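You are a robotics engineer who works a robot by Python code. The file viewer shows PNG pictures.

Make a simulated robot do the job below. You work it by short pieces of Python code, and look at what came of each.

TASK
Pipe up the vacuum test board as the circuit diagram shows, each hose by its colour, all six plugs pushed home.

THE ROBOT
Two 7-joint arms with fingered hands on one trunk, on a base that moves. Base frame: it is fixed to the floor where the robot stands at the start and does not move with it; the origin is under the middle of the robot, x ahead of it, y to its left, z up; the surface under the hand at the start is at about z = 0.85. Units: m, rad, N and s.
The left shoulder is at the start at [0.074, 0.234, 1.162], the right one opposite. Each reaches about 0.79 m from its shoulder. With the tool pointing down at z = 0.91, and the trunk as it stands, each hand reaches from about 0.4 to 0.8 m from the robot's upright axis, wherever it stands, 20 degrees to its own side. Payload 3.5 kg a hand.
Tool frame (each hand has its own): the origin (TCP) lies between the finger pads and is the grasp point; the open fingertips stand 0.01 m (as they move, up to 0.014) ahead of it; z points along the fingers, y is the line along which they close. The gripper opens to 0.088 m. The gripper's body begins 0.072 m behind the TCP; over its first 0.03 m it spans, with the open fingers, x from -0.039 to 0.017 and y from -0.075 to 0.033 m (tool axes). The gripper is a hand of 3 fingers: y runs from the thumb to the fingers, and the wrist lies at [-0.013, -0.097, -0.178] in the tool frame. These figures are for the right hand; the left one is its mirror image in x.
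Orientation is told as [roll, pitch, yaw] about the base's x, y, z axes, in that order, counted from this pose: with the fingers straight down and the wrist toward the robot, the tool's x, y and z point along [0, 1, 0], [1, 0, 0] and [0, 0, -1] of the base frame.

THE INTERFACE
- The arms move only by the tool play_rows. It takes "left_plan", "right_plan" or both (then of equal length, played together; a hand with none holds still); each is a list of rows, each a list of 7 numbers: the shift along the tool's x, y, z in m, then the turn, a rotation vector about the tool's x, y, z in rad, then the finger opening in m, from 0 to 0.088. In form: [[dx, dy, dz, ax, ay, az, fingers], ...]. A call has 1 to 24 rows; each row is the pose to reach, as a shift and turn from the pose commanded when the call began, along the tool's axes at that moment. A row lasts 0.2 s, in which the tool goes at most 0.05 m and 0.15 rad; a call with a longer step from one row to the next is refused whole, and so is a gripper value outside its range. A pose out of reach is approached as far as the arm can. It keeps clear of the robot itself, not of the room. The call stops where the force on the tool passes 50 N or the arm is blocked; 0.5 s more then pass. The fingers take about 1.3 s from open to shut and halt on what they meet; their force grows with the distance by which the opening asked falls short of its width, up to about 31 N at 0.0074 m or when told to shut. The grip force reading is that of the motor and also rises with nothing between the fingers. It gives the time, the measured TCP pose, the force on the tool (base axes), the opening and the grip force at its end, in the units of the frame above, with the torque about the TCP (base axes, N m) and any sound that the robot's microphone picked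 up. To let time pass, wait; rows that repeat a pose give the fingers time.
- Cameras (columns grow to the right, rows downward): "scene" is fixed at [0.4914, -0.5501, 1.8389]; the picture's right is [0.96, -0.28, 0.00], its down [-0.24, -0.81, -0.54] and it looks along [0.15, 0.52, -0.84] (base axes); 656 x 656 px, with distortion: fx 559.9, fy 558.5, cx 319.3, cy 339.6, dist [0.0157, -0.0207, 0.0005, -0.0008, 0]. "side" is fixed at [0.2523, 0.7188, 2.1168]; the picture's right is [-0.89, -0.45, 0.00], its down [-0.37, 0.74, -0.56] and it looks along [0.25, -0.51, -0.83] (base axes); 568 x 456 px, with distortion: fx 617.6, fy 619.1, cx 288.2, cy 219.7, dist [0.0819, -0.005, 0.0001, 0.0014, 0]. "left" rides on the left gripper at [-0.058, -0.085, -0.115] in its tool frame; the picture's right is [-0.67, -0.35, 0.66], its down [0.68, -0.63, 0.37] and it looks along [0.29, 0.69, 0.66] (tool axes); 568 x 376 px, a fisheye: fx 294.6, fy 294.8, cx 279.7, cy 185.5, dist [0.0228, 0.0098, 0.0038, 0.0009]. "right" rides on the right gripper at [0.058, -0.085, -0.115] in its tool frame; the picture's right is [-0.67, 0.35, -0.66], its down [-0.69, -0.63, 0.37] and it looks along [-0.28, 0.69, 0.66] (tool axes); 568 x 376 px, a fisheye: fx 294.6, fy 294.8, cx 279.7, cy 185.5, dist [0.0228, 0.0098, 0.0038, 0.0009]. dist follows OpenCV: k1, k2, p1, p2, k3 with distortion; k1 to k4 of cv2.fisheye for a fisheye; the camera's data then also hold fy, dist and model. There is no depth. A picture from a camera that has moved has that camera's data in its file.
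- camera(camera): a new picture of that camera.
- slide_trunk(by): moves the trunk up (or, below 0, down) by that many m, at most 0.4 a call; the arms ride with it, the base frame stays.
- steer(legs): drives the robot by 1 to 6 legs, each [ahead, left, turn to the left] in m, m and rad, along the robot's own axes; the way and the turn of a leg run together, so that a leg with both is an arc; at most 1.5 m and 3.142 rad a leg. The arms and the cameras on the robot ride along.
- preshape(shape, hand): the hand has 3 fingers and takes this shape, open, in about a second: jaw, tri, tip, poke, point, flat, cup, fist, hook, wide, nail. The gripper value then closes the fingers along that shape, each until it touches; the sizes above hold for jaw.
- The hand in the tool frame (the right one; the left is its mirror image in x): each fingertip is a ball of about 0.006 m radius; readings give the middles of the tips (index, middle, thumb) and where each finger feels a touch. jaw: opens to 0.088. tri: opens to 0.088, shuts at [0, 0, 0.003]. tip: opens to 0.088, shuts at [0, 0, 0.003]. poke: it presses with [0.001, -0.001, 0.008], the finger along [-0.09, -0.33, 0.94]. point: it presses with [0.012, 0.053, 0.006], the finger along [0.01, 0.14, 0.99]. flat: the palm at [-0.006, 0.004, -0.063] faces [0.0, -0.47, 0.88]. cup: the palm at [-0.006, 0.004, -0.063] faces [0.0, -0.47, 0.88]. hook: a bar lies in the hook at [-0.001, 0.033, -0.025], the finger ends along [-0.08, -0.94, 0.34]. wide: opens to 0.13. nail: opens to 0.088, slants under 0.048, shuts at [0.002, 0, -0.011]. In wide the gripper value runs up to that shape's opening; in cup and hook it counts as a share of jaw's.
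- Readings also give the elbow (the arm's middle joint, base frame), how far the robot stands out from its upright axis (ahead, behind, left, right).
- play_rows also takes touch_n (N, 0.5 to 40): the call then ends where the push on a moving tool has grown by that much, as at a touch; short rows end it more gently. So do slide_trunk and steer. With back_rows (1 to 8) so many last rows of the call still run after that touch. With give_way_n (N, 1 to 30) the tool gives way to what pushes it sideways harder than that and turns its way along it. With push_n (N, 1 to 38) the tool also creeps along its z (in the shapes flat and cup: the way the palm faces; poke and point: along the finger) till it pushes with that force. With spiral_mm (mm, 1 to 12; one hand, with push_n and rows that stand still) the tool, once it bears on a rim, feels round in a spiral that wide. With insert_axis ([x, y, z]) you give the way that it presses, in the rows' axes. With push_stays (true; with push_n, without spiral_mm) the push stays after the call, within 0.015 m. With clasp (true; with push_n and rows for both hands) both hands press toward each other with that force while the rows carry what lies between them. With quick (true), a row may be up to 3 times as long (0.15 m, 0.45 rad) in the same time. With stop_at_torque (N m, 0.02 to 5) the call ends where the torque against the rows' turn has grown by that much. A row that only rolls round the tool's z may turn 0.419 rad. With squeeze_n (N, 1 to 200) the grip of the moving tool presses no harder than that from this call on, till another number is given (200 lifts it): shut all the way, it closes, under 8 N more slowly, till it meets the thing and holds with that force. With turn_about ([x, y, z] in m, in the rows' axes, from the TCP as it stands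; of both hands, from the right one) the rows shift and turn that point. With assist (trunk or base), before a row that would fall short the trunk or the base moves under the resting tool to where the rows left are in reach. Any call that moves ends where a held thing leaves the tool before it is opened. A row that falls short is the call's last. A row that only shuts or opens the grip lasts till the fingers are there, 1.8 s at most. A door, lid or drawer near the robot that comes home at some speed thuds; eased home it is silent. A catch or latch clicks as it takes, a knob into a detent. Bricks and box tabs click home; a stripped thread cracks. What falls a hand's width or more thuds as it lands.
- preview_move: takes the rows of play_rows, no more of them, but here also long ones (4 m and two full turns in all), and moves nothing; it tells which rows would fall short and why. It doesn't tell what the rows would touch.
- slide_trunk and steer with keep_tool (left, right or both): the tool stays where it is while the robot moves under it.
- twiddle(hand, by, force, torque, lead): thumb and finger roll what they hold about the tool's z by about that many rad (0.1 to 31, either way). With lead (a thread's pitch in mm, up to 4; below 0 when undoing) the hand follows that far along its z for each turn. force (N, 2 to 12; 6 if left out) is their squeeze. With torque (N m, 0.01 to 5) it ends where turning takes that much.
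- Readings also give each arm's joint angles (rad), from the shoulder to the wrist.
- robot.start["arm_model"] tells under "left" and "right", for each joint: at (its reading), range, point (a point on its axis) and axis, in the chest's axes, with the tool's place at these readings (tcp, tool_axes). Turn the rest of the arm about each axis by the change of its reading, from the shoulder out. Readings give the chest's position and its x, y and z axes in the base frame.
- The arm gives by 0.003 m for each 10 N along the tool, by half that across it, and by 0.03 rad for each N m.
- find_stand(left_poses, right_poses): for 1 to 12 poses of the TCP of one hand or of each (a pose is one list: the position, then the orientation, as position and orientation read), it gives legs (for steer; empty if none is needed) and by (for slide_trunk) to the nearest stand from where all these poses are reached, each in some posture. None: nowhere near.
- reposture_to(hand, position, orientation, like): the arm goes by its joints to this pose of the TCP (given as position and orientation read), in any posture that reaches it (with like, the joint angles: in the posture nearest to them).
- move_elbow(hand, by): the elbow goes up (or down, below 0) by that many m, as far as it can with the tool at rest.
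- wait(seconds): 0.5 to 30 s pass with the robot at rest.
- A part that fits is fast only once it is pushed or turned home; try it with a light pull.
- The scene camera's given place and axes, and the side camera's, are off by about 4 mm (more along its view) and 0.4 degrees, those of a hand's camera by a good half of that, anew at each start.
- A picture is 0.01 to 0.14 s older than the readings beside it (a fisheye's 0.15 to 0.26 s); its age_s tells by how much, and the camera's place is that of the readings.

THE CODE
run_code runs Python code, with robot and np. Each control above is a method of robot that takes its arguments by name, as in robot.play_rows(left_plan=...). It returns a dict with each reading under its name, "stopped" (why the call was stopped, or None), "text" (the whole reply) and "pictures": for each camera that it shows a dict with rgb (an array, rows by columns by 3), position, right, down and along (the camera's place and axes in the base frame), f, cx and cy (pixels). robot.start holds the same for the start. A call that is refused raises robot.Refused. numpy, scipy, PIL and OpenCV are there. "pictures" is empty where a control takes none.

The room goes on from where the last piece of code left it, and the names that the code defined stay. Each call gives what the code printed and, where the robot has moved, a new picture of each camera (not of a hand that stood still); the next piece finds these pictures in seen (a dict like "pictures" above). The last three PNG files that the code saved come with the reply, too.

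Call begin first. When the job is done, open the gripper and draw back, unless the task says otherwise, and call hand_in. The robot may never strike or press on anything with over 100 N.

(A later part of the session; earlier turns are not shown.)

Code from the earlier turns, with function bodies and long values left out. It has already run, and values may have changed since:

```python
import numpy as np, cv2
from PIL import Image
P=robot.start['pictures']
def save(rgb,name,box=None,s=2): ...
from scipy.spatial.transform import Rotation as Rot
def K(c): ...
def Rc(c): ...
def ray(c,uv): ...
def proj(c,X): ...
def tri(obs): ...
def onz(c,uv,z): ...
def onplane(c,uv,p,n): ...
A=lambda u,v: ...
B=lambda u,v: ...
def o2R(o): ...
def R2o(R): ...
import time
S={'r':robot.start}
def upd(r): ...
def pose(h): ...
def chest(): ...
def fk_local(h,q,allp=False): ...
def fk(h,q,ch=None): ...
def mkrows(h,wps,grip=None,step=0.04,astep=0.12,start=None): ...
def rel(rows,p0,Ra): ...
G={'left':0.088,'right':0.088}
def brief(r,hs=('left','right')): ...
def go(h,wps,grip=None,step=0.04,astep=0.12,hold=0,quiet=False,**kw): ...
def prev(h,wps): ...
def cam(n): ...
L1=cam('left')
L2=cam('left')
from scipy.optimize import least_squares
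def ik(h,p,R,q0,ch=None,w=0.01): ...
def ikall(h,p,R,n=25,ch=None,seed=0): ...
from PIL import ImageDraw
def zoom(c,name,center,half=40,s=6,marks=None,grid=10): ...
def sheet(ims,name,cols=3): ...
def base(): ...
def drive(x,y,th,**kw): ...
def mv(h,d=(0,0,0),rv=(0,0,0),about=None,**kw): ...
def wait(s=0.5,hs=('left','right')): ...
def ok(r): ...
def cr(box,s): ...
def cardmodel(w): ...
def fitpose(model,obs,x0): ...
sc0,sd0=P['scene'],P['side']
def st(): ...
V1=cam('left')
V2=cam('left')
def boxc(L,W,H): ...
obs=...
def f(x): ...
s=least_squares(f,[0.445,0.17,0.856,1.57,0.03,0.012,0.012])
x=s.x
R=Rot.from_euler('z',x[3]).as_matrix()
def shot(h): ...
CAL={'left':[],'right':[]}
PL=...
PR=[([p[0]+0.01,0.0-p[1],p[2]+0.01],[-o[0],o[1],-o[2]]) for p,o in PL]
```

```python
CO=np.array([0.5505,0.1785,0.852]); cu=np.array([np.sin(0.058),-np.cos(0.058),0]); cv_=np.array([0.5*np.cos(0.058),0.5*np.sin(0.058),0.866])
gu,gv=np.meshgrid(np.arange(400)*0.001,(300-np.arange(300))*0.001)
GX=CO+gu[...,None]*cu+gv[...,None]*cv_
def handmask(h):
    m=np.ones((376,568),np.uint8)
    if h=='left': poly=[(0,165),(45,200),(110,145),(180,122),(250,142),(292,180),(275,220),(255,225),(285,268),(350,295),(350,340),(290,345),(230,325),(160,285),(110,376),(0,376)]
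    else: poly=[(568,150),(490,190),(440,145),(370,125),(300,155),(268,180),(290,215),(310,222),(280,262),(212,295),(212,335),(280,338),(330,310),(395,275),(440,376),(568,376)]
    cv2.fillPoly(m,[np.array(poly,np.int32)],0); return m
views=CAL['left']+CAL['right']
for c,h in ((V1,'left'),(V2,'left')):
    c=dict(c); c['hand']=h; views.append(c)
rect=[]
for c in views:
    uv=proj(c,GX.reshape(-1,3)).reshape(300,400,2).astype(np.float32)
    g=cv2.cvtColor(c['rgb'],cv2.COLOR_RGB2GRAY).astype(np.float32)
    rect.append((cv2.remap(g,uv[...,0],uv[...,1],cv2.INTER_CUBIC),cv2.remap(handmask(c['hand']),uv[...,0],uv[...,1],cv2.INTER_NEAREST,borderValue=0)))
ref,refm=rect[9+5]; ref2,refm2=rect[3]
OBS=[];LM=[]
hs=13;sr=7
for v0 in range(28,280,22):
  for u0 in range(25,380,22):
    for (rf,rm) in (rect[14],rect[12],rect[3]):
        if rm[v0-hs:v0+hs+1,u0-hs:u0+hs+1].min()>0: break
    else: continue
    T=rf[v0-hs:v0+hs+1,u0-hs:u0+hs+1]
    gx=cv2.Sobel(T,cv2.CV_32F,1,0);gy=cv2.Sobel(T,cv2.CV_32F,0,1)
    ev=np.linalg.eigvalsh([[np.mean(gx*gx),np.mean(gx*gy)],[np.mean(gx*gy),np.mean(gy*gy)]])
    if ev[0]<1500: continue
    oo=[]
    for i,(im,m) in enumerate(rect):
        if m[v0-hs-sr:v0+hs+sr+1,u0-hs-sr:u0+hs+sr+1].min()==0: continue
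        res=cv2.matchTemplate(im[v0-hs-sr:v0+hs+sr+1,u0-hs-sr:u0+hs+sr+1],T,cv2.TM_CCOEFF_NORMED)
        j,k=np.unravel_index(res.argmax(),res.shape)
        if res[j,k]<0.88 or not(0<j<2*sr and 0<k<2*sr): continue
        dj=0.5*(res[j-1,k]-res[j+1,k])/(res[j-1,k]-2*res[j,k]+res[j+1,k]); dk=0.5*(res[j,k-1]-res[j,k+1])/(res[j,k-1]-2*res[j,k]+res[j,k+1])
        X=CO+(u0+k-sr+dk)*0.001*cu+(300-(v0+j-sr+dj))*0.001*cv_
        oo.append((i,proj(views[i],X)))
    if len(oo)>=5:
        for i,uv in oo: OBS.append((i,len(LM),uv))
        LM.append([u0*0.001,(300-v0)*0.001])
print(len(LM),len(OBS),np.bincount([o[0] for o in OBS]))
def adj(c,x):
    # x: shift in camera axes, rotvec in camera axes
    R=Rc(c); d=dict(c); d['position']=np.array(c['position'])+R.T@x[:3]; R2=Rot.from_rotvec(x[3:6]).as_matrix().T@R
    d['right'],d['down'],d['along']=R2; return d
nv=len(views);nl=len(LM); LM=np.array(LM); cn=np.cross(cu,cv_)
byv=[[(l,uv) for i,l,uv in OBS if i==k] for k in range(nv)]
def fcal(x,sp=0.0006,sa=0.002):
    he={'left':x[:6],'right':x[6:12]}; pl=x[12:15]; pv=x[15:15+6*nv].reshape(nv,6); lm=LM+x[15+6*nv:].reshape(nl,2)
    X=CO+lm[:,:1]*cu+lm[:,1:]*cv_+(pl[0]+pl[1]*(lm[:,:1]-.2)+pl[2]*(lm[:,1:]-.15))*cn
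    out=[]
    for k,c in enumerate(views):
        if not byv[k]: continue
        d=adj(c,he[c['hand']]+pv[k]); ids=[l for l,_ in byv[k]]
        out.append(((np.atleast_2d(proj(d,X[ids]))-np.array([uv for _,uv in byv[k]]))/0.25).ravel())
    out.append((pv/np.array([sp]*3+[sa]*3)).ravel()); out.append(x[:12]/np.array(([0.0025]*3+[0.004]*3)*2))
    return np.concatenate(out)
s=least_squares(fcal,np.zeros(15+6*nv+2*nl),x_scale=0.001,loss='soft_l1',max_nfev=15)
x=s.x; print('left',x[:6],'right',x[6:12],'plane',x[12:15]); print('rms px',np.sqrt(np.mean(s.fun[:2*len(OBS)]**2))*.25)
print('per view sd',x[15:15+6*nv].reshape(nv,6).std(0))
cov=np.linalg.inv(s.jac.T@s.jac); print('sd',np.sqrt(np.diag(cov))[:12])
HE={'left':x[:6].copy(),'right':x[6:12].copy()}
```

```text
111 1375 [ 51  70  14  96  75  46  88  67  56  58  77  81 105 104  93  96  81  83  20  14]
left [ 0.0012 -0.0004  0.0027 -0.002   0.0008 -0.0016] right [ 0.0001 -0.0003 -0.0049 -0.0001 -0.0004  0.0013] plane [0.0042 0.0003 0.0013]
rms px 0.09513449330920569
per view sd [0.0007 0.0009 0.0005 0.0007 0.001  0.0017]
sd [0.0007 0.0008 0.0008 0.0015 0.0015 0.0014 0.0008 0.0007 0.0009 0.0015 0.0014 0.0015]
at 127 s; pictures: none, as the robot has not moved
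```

```python
def fix(c,h): 
    d=adj(c,HE[h]); d['hand']=h; return d
def shot(h):
    c=fix(cam(h),h); c['tool']=pose(h); c['tips']=np.array(S['r'][h+'_fingertips']); return c
def ballpts(c,X,r=0.006,n=16):
    d=X-c['position']; d/=np.linalg.norm(d); a=np.cross(d,[0.3,0.5,0.8]); a/=np.linalg.norm(a); b=np.cross(d,a)
    return proj(c,[X+r*(np.cos(t)*a+np.sin(t)*b) for t in np.linspace(0,2*np.pi,n,endpoint=False)])
ims=[]
for h,k in (('left',3),('right',3)):
    c0=CAL[h][k]; c=fix(c0,h); p,R=c0['tool']
    print(h,'cam in tool',R.T@(np.array(c0['position'])-p),R.T@(c['position']-p))
    T=[p+R@t for t in c0['tips']]
    mk=np.concatenate([ballpts(c,X) for X in T])
    ims+= [zoom(c,None,proj(c,(T[0]+T[1])/2),32,9,mk),zoom(c,None,proj(c,T[2]),32,9,mk)]
sheet(ims,'a.png',2)
V1f,V2f=fix(V1,'left'),fix(V2,'left')
CL=[fix(c,'left') for c in CAL['left']]
sheet([zoom(CL[k],None,proj(CL[k],[0.4448,0.1732,0.856]),28,10) for k in (0,1,2,8)],'b.png',2)
```

```text
left cam in tool [-0.0582 -0.0864 -0.1146] [-0.0585 -0.0847 -0.1122]
right cam in tool [ 0.0593 -0.0868 -0.1142] [ 0.0609 -0.09   -0.1176]
at 127 s; pictures: a.png, b.png
```

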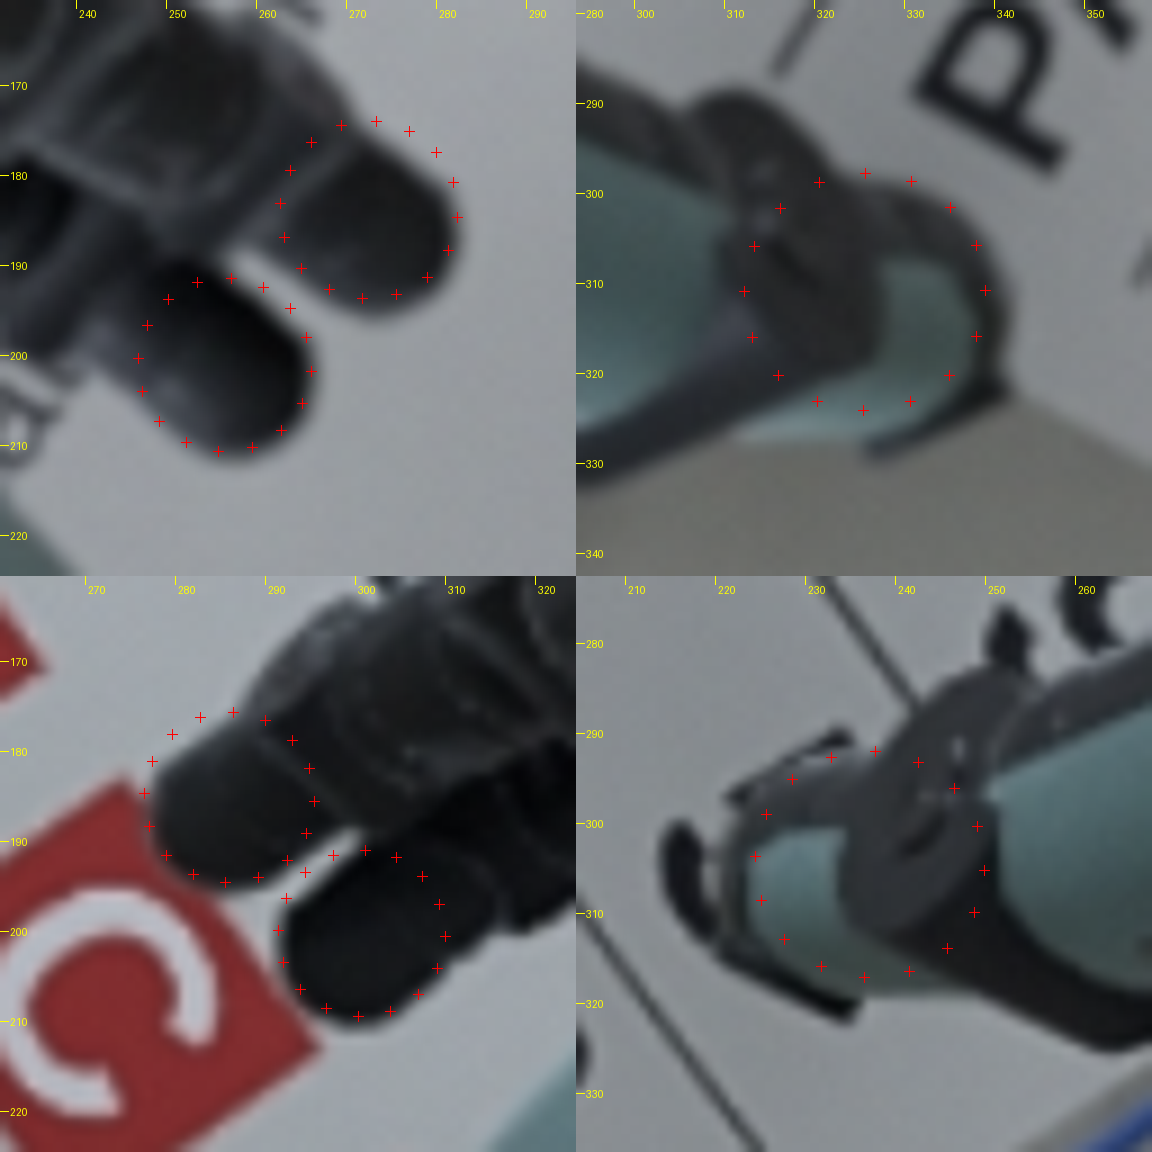

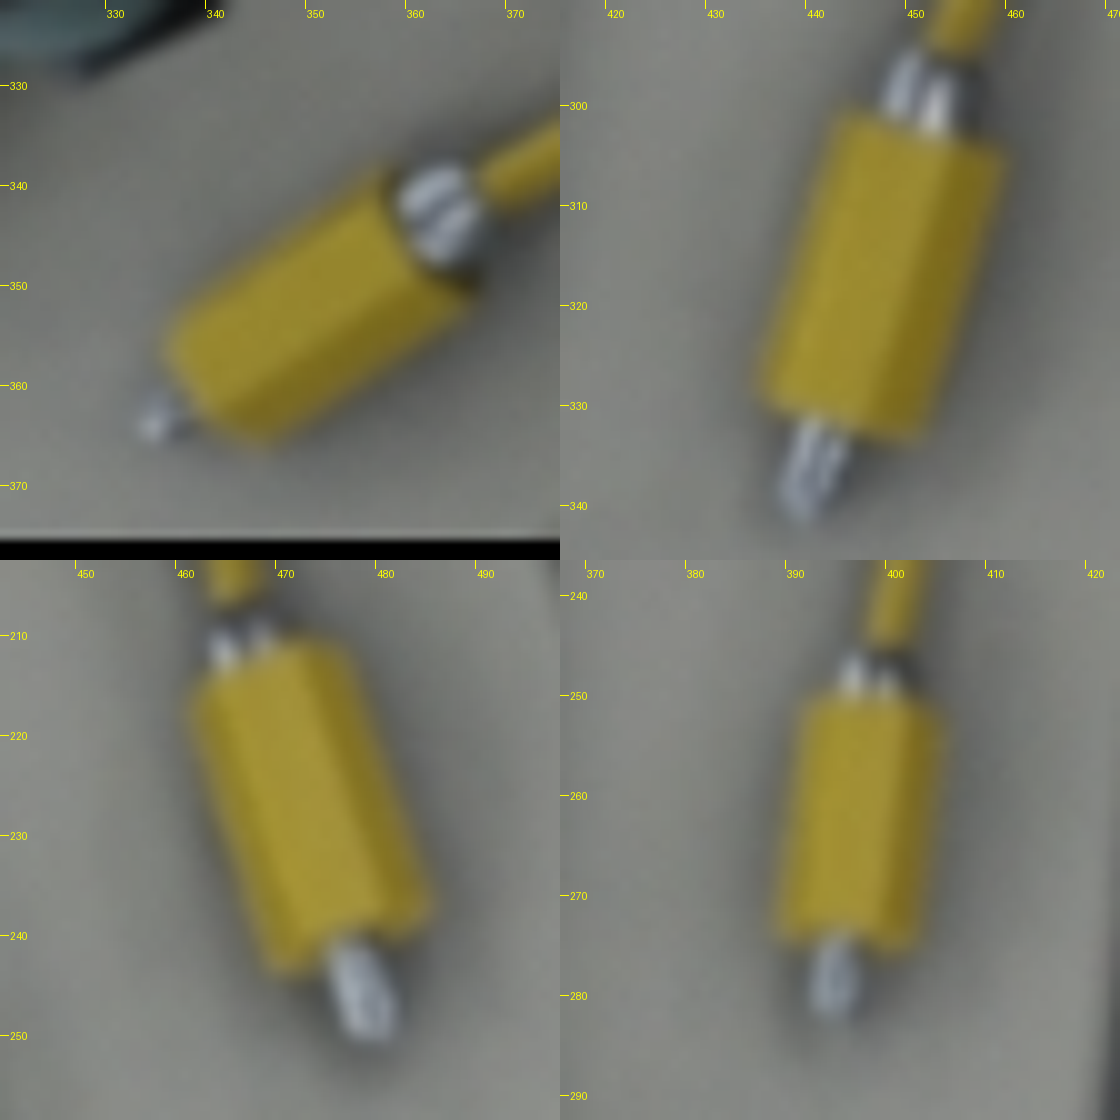

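```python
for h in ('left','right'):
    print(np.array([c['tool'][1].T@(np.array(c['position'])-c['tool'][0]) for c in CAL[h]]).T)
from scipy.spatial import ConvexHull
from scipy.ndimage import map_coordinates,gaussian_filter
def chroma(rgb,col):
    a=rgb.astype(np.float32); r,g,b=a[...,0],a[...,1],a[...,2]
    return {'y':(r+g)/2-b,'g':g-(r*0.75+b*0.25),'b':b-(r+g)/2}[col]
PLUG={'L':0.028,'AF':0.013}
def hexv(L,AF):
    rr=AF/np.sqrt(3)
    return np.array([[sx*L/2,rr*np.cos(a),rr*np.sin(a)] for sx in(-1,1) for a in np.arange(6)*np.pi/3])
def edge_samples(c,V,col,rng=4.0,thr=18):
    uv=proj(c,V); hull=ConvexHull(uv).vertices; ch=gaussian_filter(chroma(c['rgb'],col),0.5); out=[]; cen=uv.mean(0)
    ts=np.arange(-rng-1.5,rng+1.51,0.25)
    for i in range(len(hull)):
        a,b=hull[i],hull[(i+1)%len(hull)]; ln=np.linalg.norm(uv[b]-uv[a])
        if ln<3: continue
        n=np.array([uv[b,1]-uv[a,1],uv[a,0]-uv[b,0]])/ln
        if n@(uv[a]-cen)<0: n=-n
        for s_ in np.arange(1.5,ln-1.0,1.5)/ln:
            q=uv[a]+(uv[b]-uv[a])*s_; pts=q+ts[:,None]*n
            if pts.min()<1 or pts[:,0].max()>ch.shape[1]-2 or pts[:,1].max()>ch.shape[0]-2: continue
            if 'occ' in c and (map_coordinates(c['occ'],[pts[:,1],pts[:,0]],order=0)>0).any(): continue
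            pr=map_coordinates(ch,[pts[:,1],pts[:,0]],order=1)
            g=-(pr[6:]-pr[:-6]); k=g.argmax()
            if k<3 or k>len(g)-4: continue
            hi=pr[max(k+3-10,0)];lo=pr[min(k+3+10,len(pr)-1)]
            if hi-lo<thr or lo>0.45*hi: continue
            half=(hi+lo)/2; seg=pr[max(k-3,0):k+10]; j=np.where((seg[:-1]>=half)&(seg[1:]<half))[0]
            if not len(j): continue
            j=j[0]; t=ts[max(k-3,0)+j]+0.25*(seg[j]-half)/(seg[j]-seg[j+1])
            out.append((a,b,q+t*n,n))
    return out
def plugR(yaw,pitch=0,roll=0): return Rot.from_euler('xyz',[roll,pitch,yaw]).as_matrix()
def fitplug(cs,col,x0,free=(0,1,2,3),iters=5,prior=None):
    # x: px py pz yaw pitch roll L AF
    x=np.array(list(x0)+[0,0,PLUG['L'],PLUG['AF']][len(x0)-4:],float); free=list(free); x00=x.copy()
    Vf=lambda x:hexv(x[6],x[7])@plugR(*x[3:6]).T+x[:3]
    for it in range(iters):
        E=[edge_samples(c,Vf(x),col,rng=6 if it<2 else 3) for c in cs]
        def f(z):
            y=x.copy(); y[free]=z; V=Vf(y); o=[]
            for c,es in zip(cs,E):
                uv=proj(c,V)
                for a,b,q,n in es:
                    d=uv[b]-uv[a]; o.append(((q[0]-uv[a,0])*d[1]-(q[1]-uv[a,1])*d[0])/np.linalg.norm(d))
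            if prior is not None: o+=list((y[free]-x00[free])/np.array(prior))
            return np.array(o)
        s=least_squares(f,x[free],loss='soft_l1',f_scale=0.5,x_scale=np.array([.001]*3+[.05]*3+[.001]*2)[free]); x[free]=s.x
    return x,np.median(np.abs(s.fun)),[len(e) for e in E]
def drawplug(c,x,half=32,s=9,extra=()):
    R=plugR(*x[3:6]); V=hexv(x[6],x[7])@R.T+x[:3]
    mk=list(proj(c,V))+[proj(c,x[:3]+R[:,0]*PLUG.get('tip',0.025))]+list(extra)
    return zoom(c,None,proj(c,x[:3]),half,s,mk)
cs=[V1f,V2f,CL[0],CL[1],CL[2],CL[8],CL[6],CL[7]]
x,e,n=fitplug(cs,'y',[0.4455,0.1735,0.855,1.61],free=(0,1,2,3,5,6,7)); print(x,e,n)
sheet([drawplug(c,x,28,8) for c in cs[:6]],'a.png',3)
```

```text
[[-0.0566 -0.0572 -0.0596 -0.0582 -0.0586 -0.0599 -0.058  -0.0592 -0.059 ]
 [-0.0871 -0.0852 -0.0856 -0.0864 -0.0864 -0.0865 -0.0858 -0.086  -0.0865]
 [-0.116  -0.1143 -0.1151 -0.1146 -0.1148 -0.114  -0.1157 -0.1144 -0.1148]]
[[ 0.0598  0.0578  0.0588  0.0593  0.058   0.0597  0.0603  0.0597  0.0593]
 [-0.0857 -0.0861 -0.0853 -0.0868 -0.0849 -0.0862 -0.0867 -0.0861 -0.0866]
 [-0.1151 -0.1136 -0.113  -0.1142 -0.1163 -0.115  -0.1143 -0.1153 -0.1138]]
[ 0.4424  0.1714  0.8539  1.6252  0.     -0.1409  0.0249  0.0133] 0.6706166217019799 [69, 81, 38, 53, 42, 38, 28, 0]
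at 127 s; pictures: a.png
```

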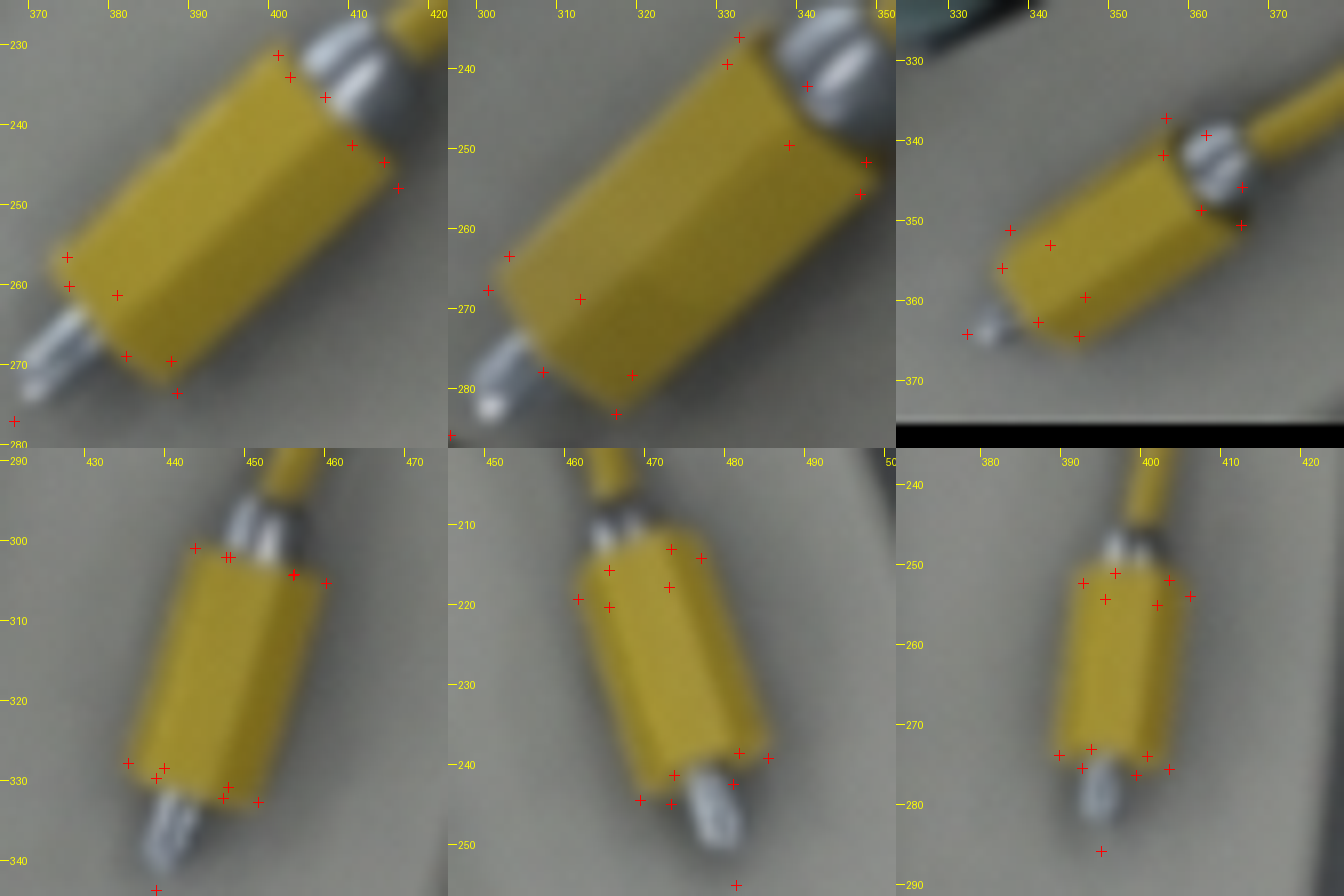

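```python
pv=s.x[15:15+6*nv].reshape(nv,6) if len(s.x)>100 else None
MOUNT={}
for hi,h in enumerate(('left','right')):
    ps=np.array([c['tool'][1].T@(np.array(c['position'])-c['tool'][0]) for c in CAL[h]])
    Rs=Rot.from_matrix([c['tool'][1].T@Rc(c).T for c in CAL[h]]); Rm=Rs.mean()
    MOUNT[h]=(ps.mean(0),Rm.as_matrix())
    dr=(Rm.inv()*Rs).as_rotvec(); dp=(ps-ps.mean(0))@Rm.as_matrix()
    print(h,ps.mean(0),'sd',dp.std(0),dr.std(0))
    y=pv[9*hi:9*hi+9]; y=y-y.mean(0)
    print('slope pos',-(dp*y[:,:3]).sum()/(dp**2).sum(),'rot',-(dr*y[:,3:]).sum()/(dr**2).sum())
```

```text
left [-0.0585 -0.0862 -0.1149] sd [0.001  0.0007 0.0006] [0.001  0.0014 0.0012]
slope pos 0.34699557711730955 rot 0.21203053098205912
right [ 0.0592 -0.086  -0.1145] sd [0.0009 0.0007 0.0008] [0.0008 0.001  0.0018]
slope pos 0.4137963019434137 rot 0.7831724397469395
at 127 s; pictures: none, as the robot has not moved
```

```python
print('assembly top',tri([(P['left'],(171.5,346.5)),(sc0,(216,119))]))
MC={}
for h in ('left','right'):
    p,R=MOUNT[h]; MC[h]=(p+R@HE[h][:3],R@Rot.from_rotvec(HE[h][3:]).as_matrix())
def fuse(c,h,tool):
    p,R=tool; pm,Rm=MOUNT[h]; R2=Rc(c).T@Rm.T; p2=np.array(c['position'])-R2@pm
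    Rf=R@Rot.from_rotvec(Rot.from_matrix(R.T@R2).as_rotvec()/2).as_matrix()
    pc=(np.array(c['position'])+p+R@pm)/2; pf=pc-Rf@pm
    d=dict(c); d['position']=pf+Rf@MC[h][0]; d['right'],d['down'],d['along']=(Rf@MC[h][1]).T; d['tool']=(pf,Rf); d['hand']=h
    return d
def shot(h):
    c=fuse(cam(h),h,pose(h)); c['tips']=np.array(S['r'][h+'_fingertips']); return c
def intool(c):
    d=dict(c); h=c['hand']; d['position']=MC[h][0]; d['right'],d['down'],d['along']=MC[h][1].T; return d
PLUG.update(L=0.0255,AF=0.0133,tip=0.0225)
def grasp_pose(h,c,phi,back=0.0025,lean=0.17,rev=False):
    d=np.array([np.cos(phi),np.sin(phi),0]); up=np.array([0,0,1.]); sg=1 if h=='left' else -1
    tgt=np.array(c)-back*d
    if rev: d=-d
    z=-up*np.cos(lean)+d*np.sin(lean); x=sg*(d*np.cos(lean)+up*np.sin(lean)); R=np.array([x,np.cross(z,x),z]).T
    return tgt-R@np.array([sg*0.002,0,0.003]),R
ok(go('right',([0.45,-0.22,1.16],o2R([0,0,0.6])),quiet=True))
for m,q,e in ikall('right',[0.45,-0.22,1.16],o2R([0,0,0.6]),n=20)[:8]: print(round(m,2),q,e)
st()
YL=x.copy()
pg,Rg=grasp_pose('left',YL[:3],YL[3]); print(pg,R2o(Rg))
ok(go('left',[([0.45,0.2,1.0],Rg),(pg+[0,0,0.03],Rg)],grip=0.034,hold=1))
c=shot('left'); x,e,n=fitplug([c],'y',list(YL[:4]),free=(0,1,3)); print(x,e,n)
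drawplug(c,x,60,7).save('a.png'); st()
```

```text
assembly top (array([0.5834, 0.6162, 1.0096]), [0.0011364872470227888, 0.0011364872470227693])
0.51 [ 0.7318  1.7852 -0.1835  1.9851  2.3481 -1.4185  0.4322] [ 0.1408 -0.423   1.2502]
0.49 [ 0.9833  1.8642 -0.4947  2.0018  2.3731 -1.3186  0.3611] [ 0.1316 -0.4186  1.2712]
0.47 [-0.6513  1.9735  1.0753  1.8998  2.3944 -1.2381  0.2806] [ 0.1226 -0.4092  1.2893]
0.4 [ 2.3504  0.0021  1.9383  2.032  -0.7032 -2.248  -1.206 ] [ 0.3197 -0.0037  1.3453]
0.34 [ 0.1826  2.0995  0.1519  1.9458  2.5234 -1.0819  0.1353] [ 0.1117 -0.3943  1.3242]
0.28 [ 2.1887 -0.0456  1.7687  2.0352  0.6753  2.5872  0.0951] [ 0.3414 -0.0022  1.3025]
0.24 [ 1.7442  1.8982 -1.3034  2.034  -1.4877  1.2624  2.762 ] [ 0.1268 -0.4156  1.2843]
0.03 [ 0.1744  2.5356 -0.1659  1.9449 -0.4324  0.7796  2.243 ] [ 0.1012 -0.3127  1.4131]
base [0.0234 0.101  0.028 ] chest [0.0272, 0.1009, 1.171] out [0.528, 0.254, 0.574, 0.588] rightmost y -0.487
  left [0.4791 0.3616 1.1178] [ 0.001  0.    -0.494] elb [0.1948, 0.6109, 1.2294] q [1.236, 1.541, -0.73, 2.072, 2.011, -1.389, 0.787]
  right [ 0.4522 -0.2238  1.1582] [ 0.011 -0.004  0.602] elb [0.1165, -0.4087, 1.288] q [-0.653, 1.96, 1.075, 1.894, 2.407, -1.244, 0.265]
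[0.4427 0.1665 0.8566] [ 0.17   -0.      0.0544]
left p [0.4417 0.1666 0.8909] o [ 0.17  -0.005  0.05 ] F [-0.4, -0.9, -0.9] T [-0.03, 0.0, 0.0] w 0.0341 gf 0.0
[0.4438 0.1695 0.8539 1.6781 0.     0.     0.0255 0.0133] 0.693100457726008 [51]
base [0.0234 0.101  0.028 ] chest [0.0266, 0.1006, 1.1707] out [0.484, 0.254, 0.375, 0.589] rightmost y -0.488
  left [0.4417 0.1666 0.8909] [ 0.17  -0.005  0.05 ] elb [0.3634, 0.4238, 1.1312] q [1.428, 0.632, -1.508, 2.084, 1.396, -2.073, 2.471]
  right [ 0.4516 -0.224   1.1578] [ 0.011 -0.004  0.602] elb [0.1183, -0.4098, 1.2896] q [-0.653, 1.958, 1.077, 1.897, 2.407, -1.244, 0.265]
at 131 s; pictures: scene, right, left, side, a.png
```

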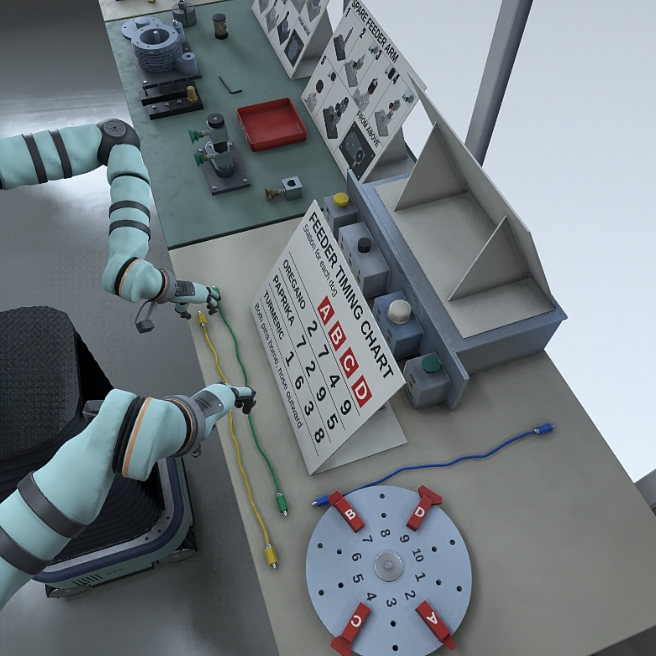

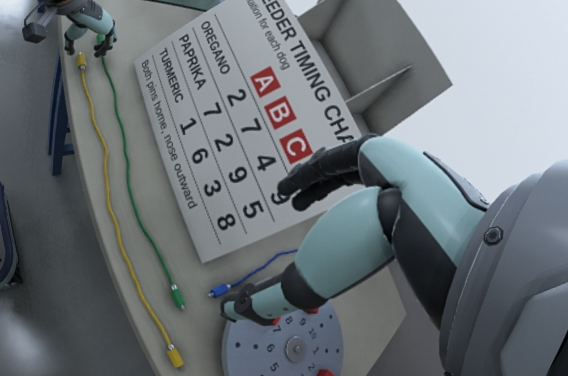

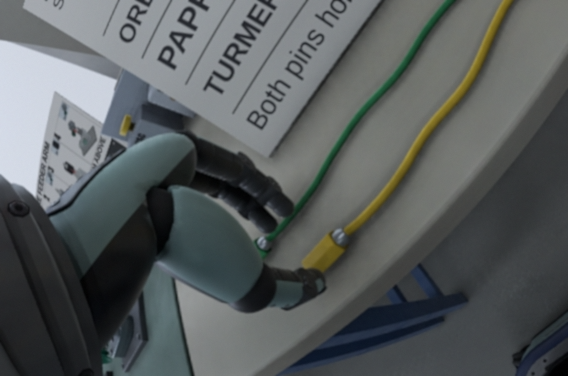

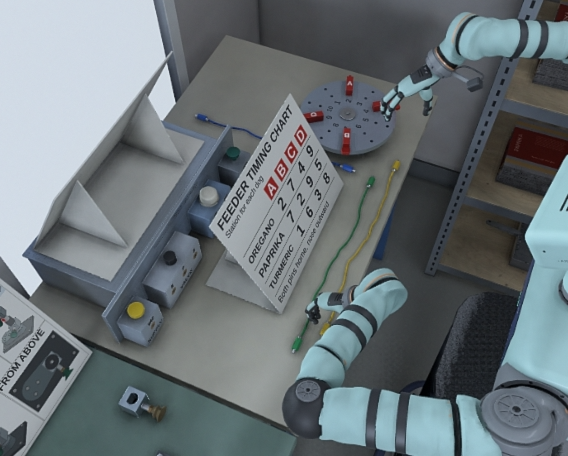

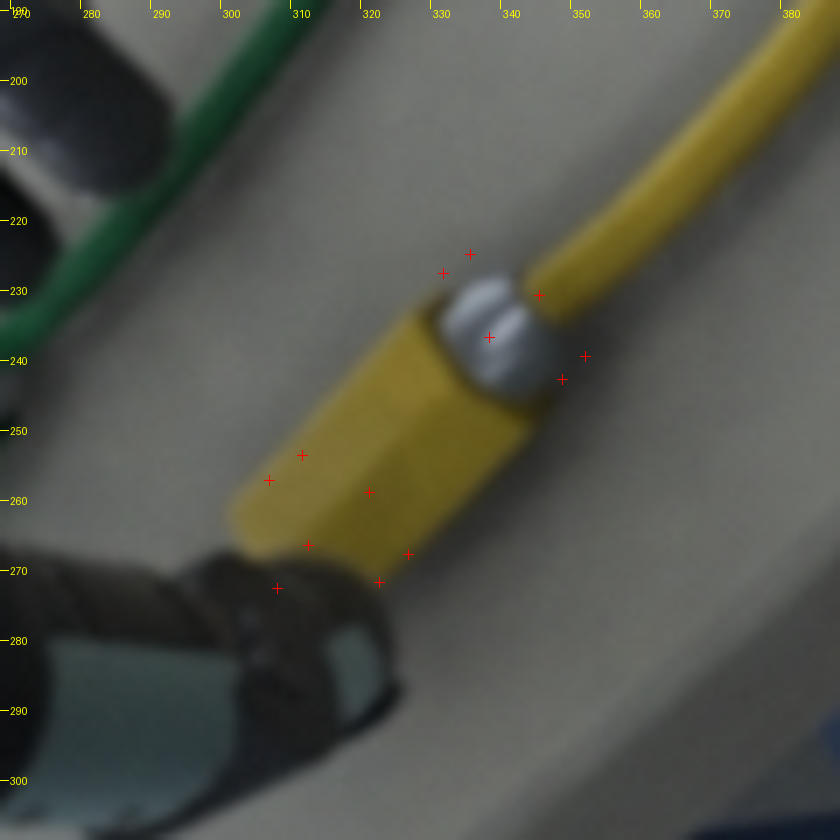

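```python
def rays(c,U,V):
    x=(U-c['cx'])/c['f']; y=(V-c['cy'])/c['fy']
    if c['model']=='fisheye':
        td=np.hypot(x,y); t=td.copy(); k=c['dist']
        for i in range(6):
            t2=t*t; t=t-(t*(1+k[0]*t2+k[1]*t2**2+k[2]*t2**3+k[3]*t2**4)-td)/(1+3*k[0]*t2+5*k[1]*t2**2+7*k[2]*t2**3+9*k[3]*t2**4)
        s_=np.sin(t)/np.maximum(td,1e-9); d=np.stack([x*s_,y*s_,np.cos(t)],-1)
    else:
        q=cv2.undistortPoints(np.stack([U,V],-1).reshape(-1,1,2).astype(float),K(c),np.array(c['dist'],float)).reshape(U.shape+(2,))
        d=np.concatenate([q,np.ones(U.shape+(1,))],-1); d/=np.linalg.norm(d,axis=-1,keepdims=True)
    return d@Rc(c)
def prism(o,D,x0,x1,ap,n,ph):
    a=ph+np.arange(n)*2*np.pi/n
    N=np.r_[np.stack([0*a,np.cos(a),np.sin(a)],1),[[1,0,0],[-1,0,0]]]; b=np.r_[np.full(n,ap),x1,-x0]
    den=D@N.T; t=(b-N@o)/np.where(np.abs(den)<1e-9,1e-9,den)
    tin=np.where(den<0,t,-1e9).max(-1); tout=np.where(den>0,t,1e9).min(-1)
    return np.where(tin<tout,tin,np.inf)
PLUG.update(fr=0.005,fl=0.007,nr=0.0024)
def satmap(rgb,col):
    a=cv2.GaussianBlur(rgb.astype(np.float32),(0,0),0.5); return chroma(a,col)/(a.mean(-1)+12)
def fitplug2(cs,col,x0,free=(0,1,2,3),prior=None,ss=3,show=None,dark=None):
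    x=np.array(list(x0)+[0,0,PLUG['L'],PLUG['AF']][len(x0)-4:],float); free=list(free); x00=x.copy(); pre=[]
    for c in cs:
        cen=proj(c,x[:3]); dist=np.linalg.norm(x[:3]-c['position']); hf=int(c['f']*0.022/dist)+4
        H,Wd=c['rgb'].shape[:2]; u0,u1=max(int(cen[0])-hf,0),min(int(cen[0])+hf,Wd); v0,v1=max(int(cen[1])-hf,0),min(int(cen[1])+hf,H)
        U,V=np.meshgrid(u0-.5+(np.arange((u1-u0)*ss)+.5)/ss,v0-.5+(np.arange((v1-v0)*ss)+.5)/ss)
        sm=satmap(c['rgb'],col)[v0:v1,u0:u1]; hi=np.percentile(sm,93); lo=np.percentile(sm,35)
        m=np.clip(((sm-lo)/(hi-lo)-0.15)/0.55,0,1)
        w=np.ones_like(m)
        if 'occ' in c: w[c['occ'][v0:v1,u0:u1]>0]=0
        pre.append((c,rays(c,U,V),m,w,(u0,v0)))
    def rend(y,c,D,hose=False):
        R=plugR(*y[3:6]); o=R.T@(c['position']-y[:3]); Dl=D@R; L=y[6]
        if hose: cov=np.isfinite(prism(o,Dl,-L/2-0.04,-L/2-PLUG['fl']+0.001,0.0045,6,0))
        else:
            tb=prism(o,Dl,-L/2,L/2,y[7]/2,6,np.pi/6); tf=np.minimum(prism(o,Dl,-L/2-PLUG['fl'],-L/2,PLUG['fr'],8,0),prism(o,Dl,L/2,PLUG['tip'],PLUG['nr'],6,0))
            cov=tb<tf
        return cv2.resize(cov.astype(np.float32),None,fx=1/ss,fy=1/ss,interpolation=cv2.INTER_AREA)
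    stp=np.array([3e-4]*3+[0.03,0.03,0.08,4e-4,3e-4])[free]
    for sg in (2.5,1.2,0.7):
        Ws=[w*(rend(x,c,D,True)<0.1) for c,D,m,w,_ in pre]
        def f(z):
            y=x.copy(); y[free]=z
            o=[cv2.GaussianBlur((cv2.GaussianBlur(rend(y,c,D),(0,0),0.6)-m)*w2,(0,0),sg).ravel() for (c,D,m,w,_),w2 in zip(pre,Ws)]
            if prior is not None: o.append((y[free]-x00[free])/np.array(prior))
            return np.concatenate(o)
        z=x[free].copy()
        for it in range(4):
            r0=f(z); J=np.stack([(f(z+d)-f(z-d))/2 for d in np.diag(stp)],1)
            dz=-np.linalg.solve(J.T@J+1e-3*np.eye(len(z)),J.T@r0); dz=np.clip(dz,-8,8); z=z+dz*stp
            if np.abs(dz).max()<0.1: break
        x[free]=z
    return x,float(np.sqrt((f(z)**2).sum()/sum(m.sum() for _,_,m,_,_ in pre)))
def drawplug(c,x,half=32,s=9,extra=()):
    R=plugR(*x[3:6]); V=hexv(x[6],x[7])@R.T+x[:3]; cen=proj(c,x[:3])
    im=zoom(c,None,cen,half,s,[proj(c,x[:3]+R[:,0]*PLUG['tip']),proj(c,x[:3]-R[:,0]*(x[6]/2+PLUG['fl']))]+list(extra))
    u0=int(round(cen[0]-half)); v0=int(round(cen[1]-half)); q=(proj(c,V)-[u0,v0]+.5)*s; d=ImageDraw.Draw(im)
    for i in range(6):
        for a,b in ((i,i+6),(i,(i+1)%6),(6+i,6+(i+1)%6)): d.line([tuple(q[a]),tuple(q[b])],fill=(255,0,255))
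    return im
c1=c
ok(go('left',(pg+[0.015,0.02,0.03],Rg),quiet=True)); c2=shot('left')
t=time.time()
for cc in (V1f,V2f,CL[1],CL[2],CL[8],c2):
    print(fitplug2([cc],'y',[0.4424,0.172,0.8545,1.62],free=(0,1,3)))
x,e=fitplug2([V1f,V2f,CL[1],CL[2],CL[8],c2],'y',[0.4424,0.172,0.8545,1.62],free=(0,1,2,3,6,7)); print(x,e,time.time()-t)
sheet([drawplug(cc,x,36,6) for cc in (V1f,V2f,CL[1],CL[2],c1,c2)],'a.png',3)
```

```text
(array([0.4431, 0.1713, 0.8545, 1.6258, 0.    , 0.    , 0.0255, 0.0133]), 0.11946714669466019)
(array([0.4416, 0.1698, 0.8545, 1.6341, 0.    , 0.    , 0.0255, 0.0133]), 0.138385608792305)
(array([0.4425, 0.1716, 0.8545, 1.6272, 0.    , 0.    , 0.0255, 0.0133]), 0.11069996654987335)
(array([0.4421, 0.1696, 0.8545, 1.6254, 0.    , 0.    , 0.0255, 0.0133]), 0.1261836439371109)
(array([0.4433, 0.1705, 0.8545, 1.6253, 0.    , 0.    , 0.0255, 0.0133]), 0.112235888838768)
(array([0.4428, 0.1719, 0.8545, 1.6293, 0.    , 0.    , 0.0255, 0.0133]), 0.16582007706165314)
[0.4425 0.1709 0.8547 1.6234 0.     0.     0.0258 0.0143] 0.18637576699256897 38.10535025596619
at 132 s; pictures: scene, left, side, a.png
```

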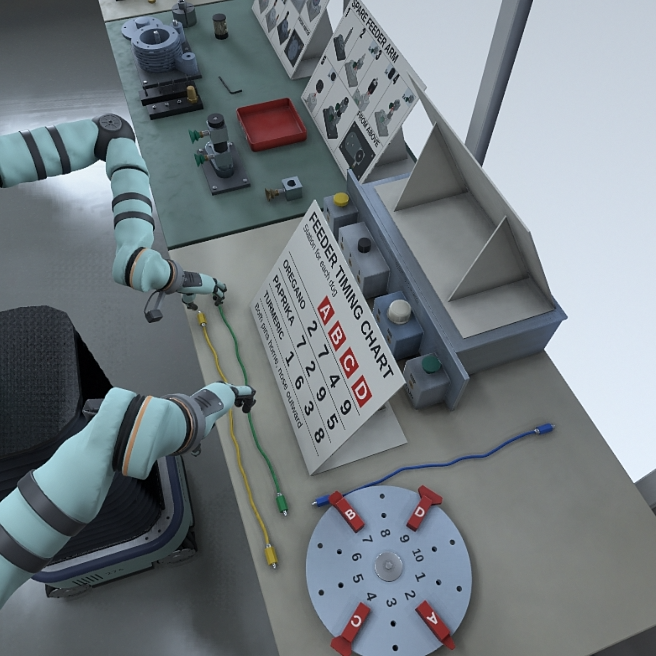

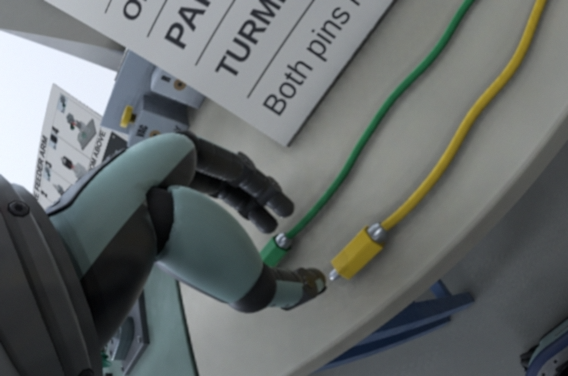

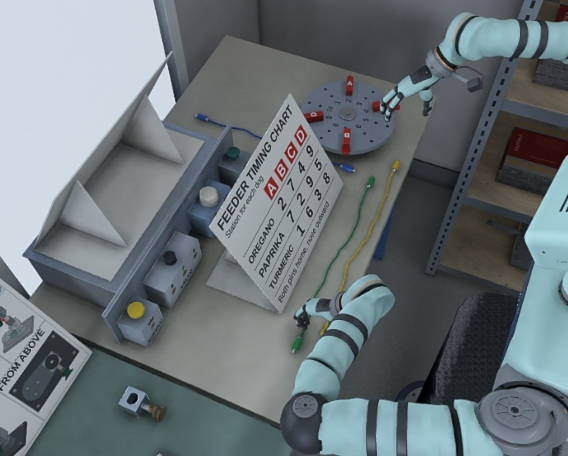

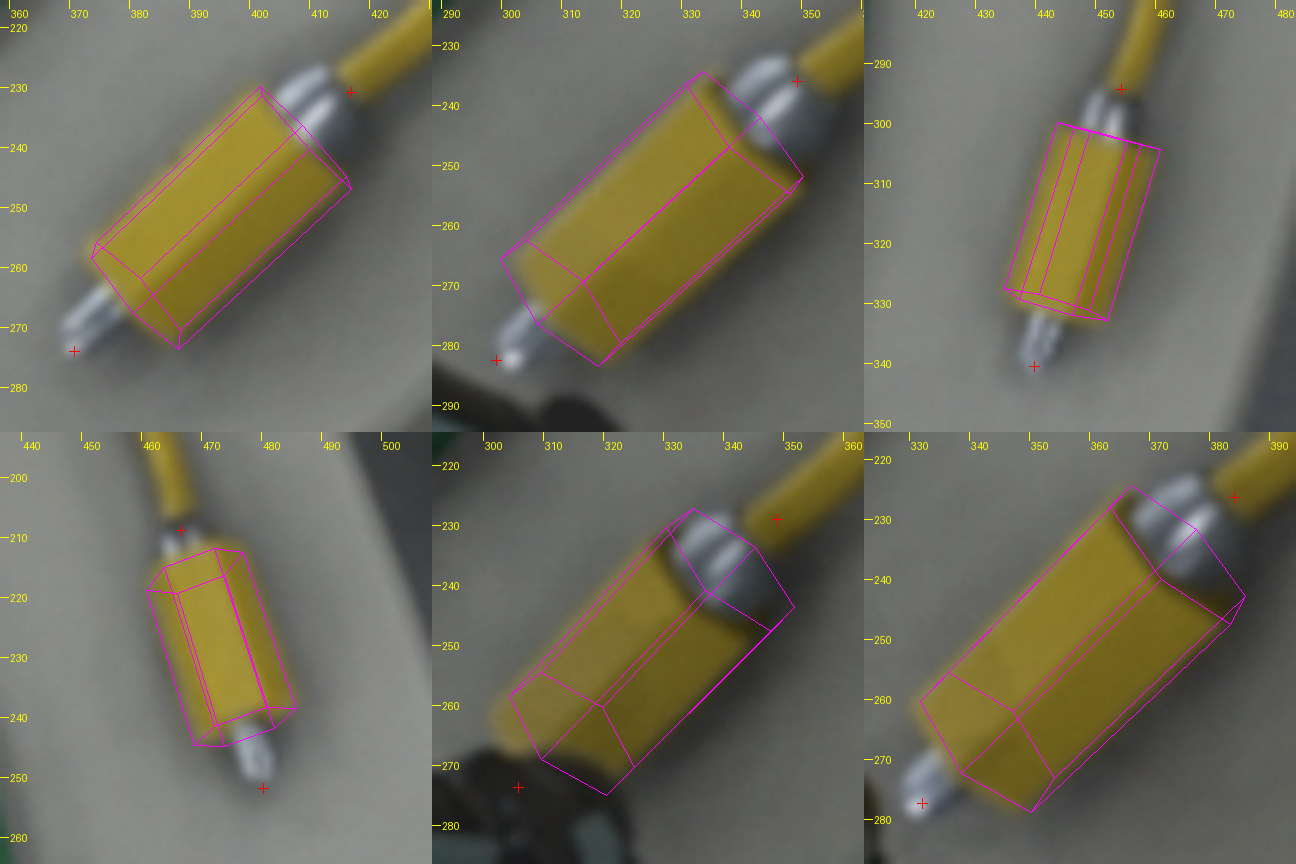

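```python
PLUG.update(L=0.0255,AF=0.0138)
YL=np.array([0.4427,0.172,0.8547,1.627])
pg,Rg=grasp_pose('left',YL[:3],YL[3]); print(pg)
ok(go('left',(pg+[0,0,0.012],Rg),step=0.01,grip=0.03,hold=1))
r=go('left',(pg+[0,0,-0.005],Rg),step=0.001,touch_n=2.5)
wait(0.5,('left',)); print(S['r']['left_fingertips'])
c=shot('left'); print(c['tool'][0])
drawplug(c,np.r_[YL,0,0,.0255,.0138],60,7).save('a.png')
```

```text
[0.443  0.167  0.8573]
left p [0.4423 0.1653 0.8688] o [0.171 0.001 0.056] F [-0.3, 0.0, 0.1] T [-0.01, -0.01, 0.03] w 0.0301 gf 0.0
left p [0.4429 0.1663 0.8619] o [ 0.171 -0.001  0.056] F [-0.3, 0.2, 3.1] T [-0.02, -0.06, 0.03] w 0.0294 gf 0.2
STOPPED: stopped in row 9 (left hand): the force on the tool changed by as much as was asked; the commanded pose now lies on the row's line, as far along as the tool got
left_touch [[-0.0083, 0.0221, 0.0095], None, None]
left meanF [0.31, 0.16, 3.4] T [-0.01, -0.06, -0.01] w 0.0295 touch [[-0.0082, 0.0211, 0.0107], None, None]
[[-0.0047, 0.021, 0.0041], [0.0089, 0.0211, 0.0032], [-0.0002, -0.0212, 0.0031]]
[0.4427 0.1663 0.8621]
at 136 s; pictures: scene, left, side, a.png
```

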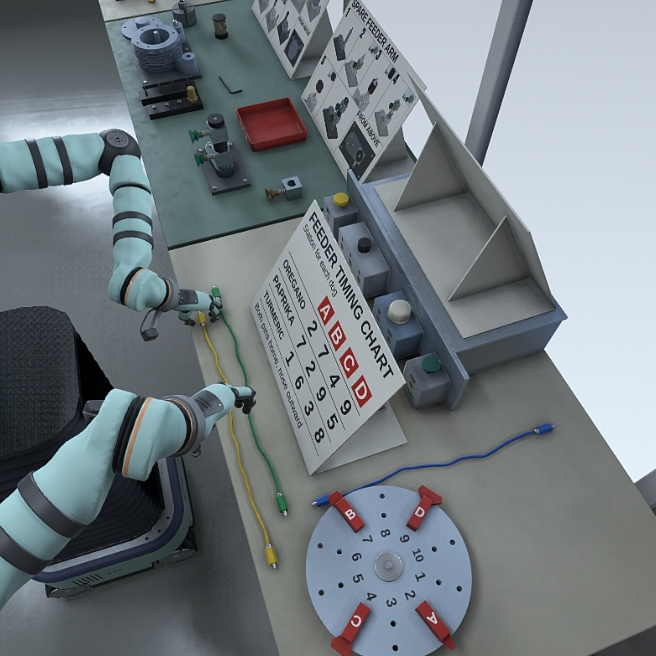

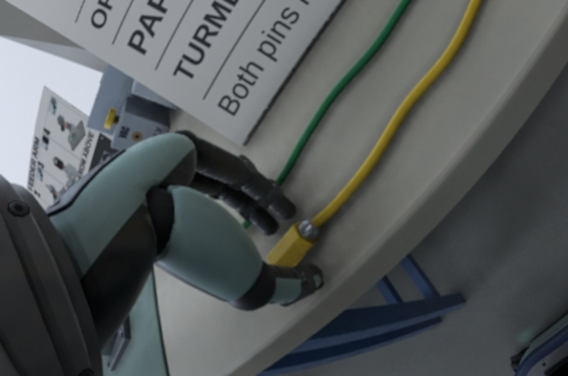

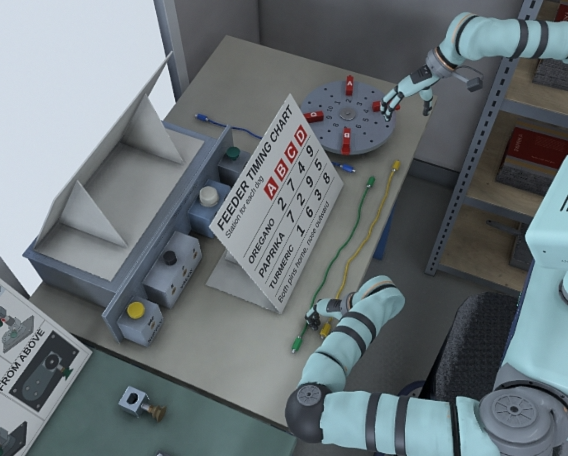

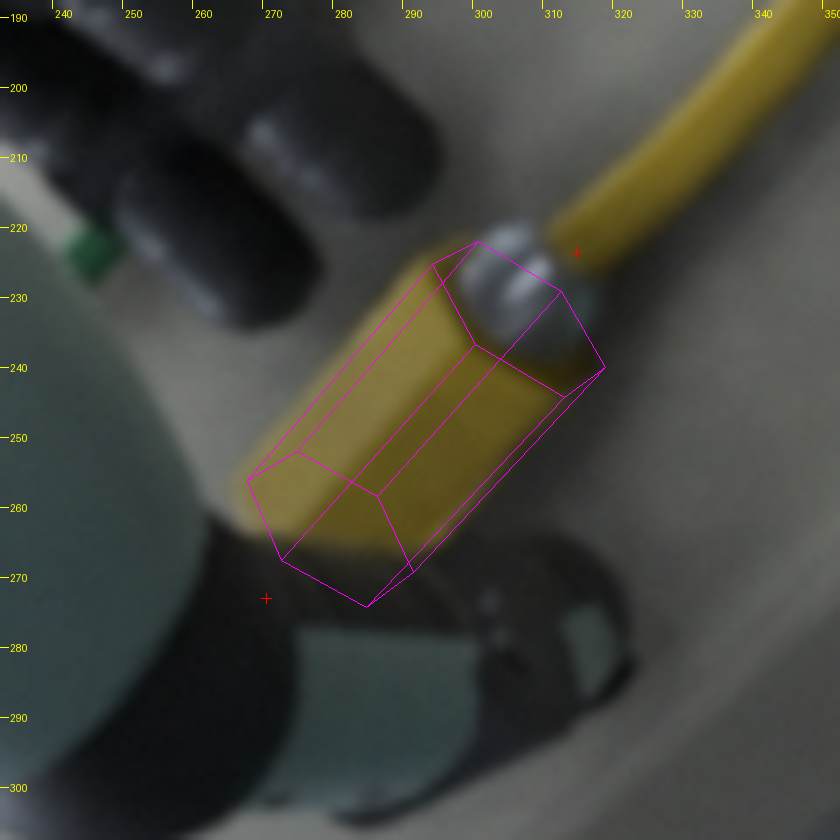

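```python
def rows(h,rws,**kw):
    r=upd(robot.play_rows(**{h+'_plan':[list(map(float,x)) for x in rws]},**kw)); G[h]=rws[-1][6]; return r
def dmove(h,d,n=1,hold=0,grip=None,quiet=False,**kw):
    p,R=pose(h); dl=R.T@np.array(d,float); g=G[h] if grip is None else grip
    rws=[list(dl*(i+1)/n)+[0,0,0,g] for i in range(n)]; rws+=[rws[-1]]*hold
    r=rows(h,rws,**kw)
    if not quiet: brief(r,(h,))
    return r
dmove('left',[0,0,0.0008],grip=0.02,hold=1)
dmove('left',[0,0,0],grip=0.0,hold=4,squeeze_n=20)
print(S['r']['left_fingertips'])
ca=shot('left')
dmove('left',[0,0,0.035],n=5)
wait(0.5,('left',)); print(S['r']['left_fingertips'])
cb=shot('left')
sheet([zoom(c,None,(295,245),50,7) for c in (ca,cb)],'a.png')
```

```text
left p [0.4428 0.1664 0.8618] o [0.171 0.002 0.056] F [-0.5, 0.0, -0.2] T [0.01, -0.01, 0.0] w 0.0193 gf 0.1
left p [0.443  0.1668 0.8623] o [0.171 0.001 0.056] F [0.1, -0.2, 3.1] T [0.02, 0.02, 0.01] w 0.0085 gf 4.9
left_touch [[-0.0059, 0.0073, 0.0056], [0.009, 0.007, 0.0056], [0.0, -0.008, 0.0048]]
[[-0.0045, 0.0119, 0.0043], [0.0095, 0.0111, 0.0041], [-0.0005, -0.012, 0.0027]]
left p [0.4428 0.1676 0.8805] o [0.171 0.002 0.056] F [-0.4, 0.1, -0.2] T [0.0, 0.0, 0.03] w 0.0 gf 9.3
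STOPPED: stopped in row 5 (left hand): the held thing left the tool; the commanded pose is now the measured one
left meanF [-0.12, 0.09, -0.12] T [0.0, -0.03, 0.02] w 0.0 touch None
[[-0.0054, 0.0033, 0.0028], [0.0064, 0.0022, 0.0014], [0.0002, -0.0007, 0.0013]]
at 141 s; pictures: scene, left, side, a.png
```

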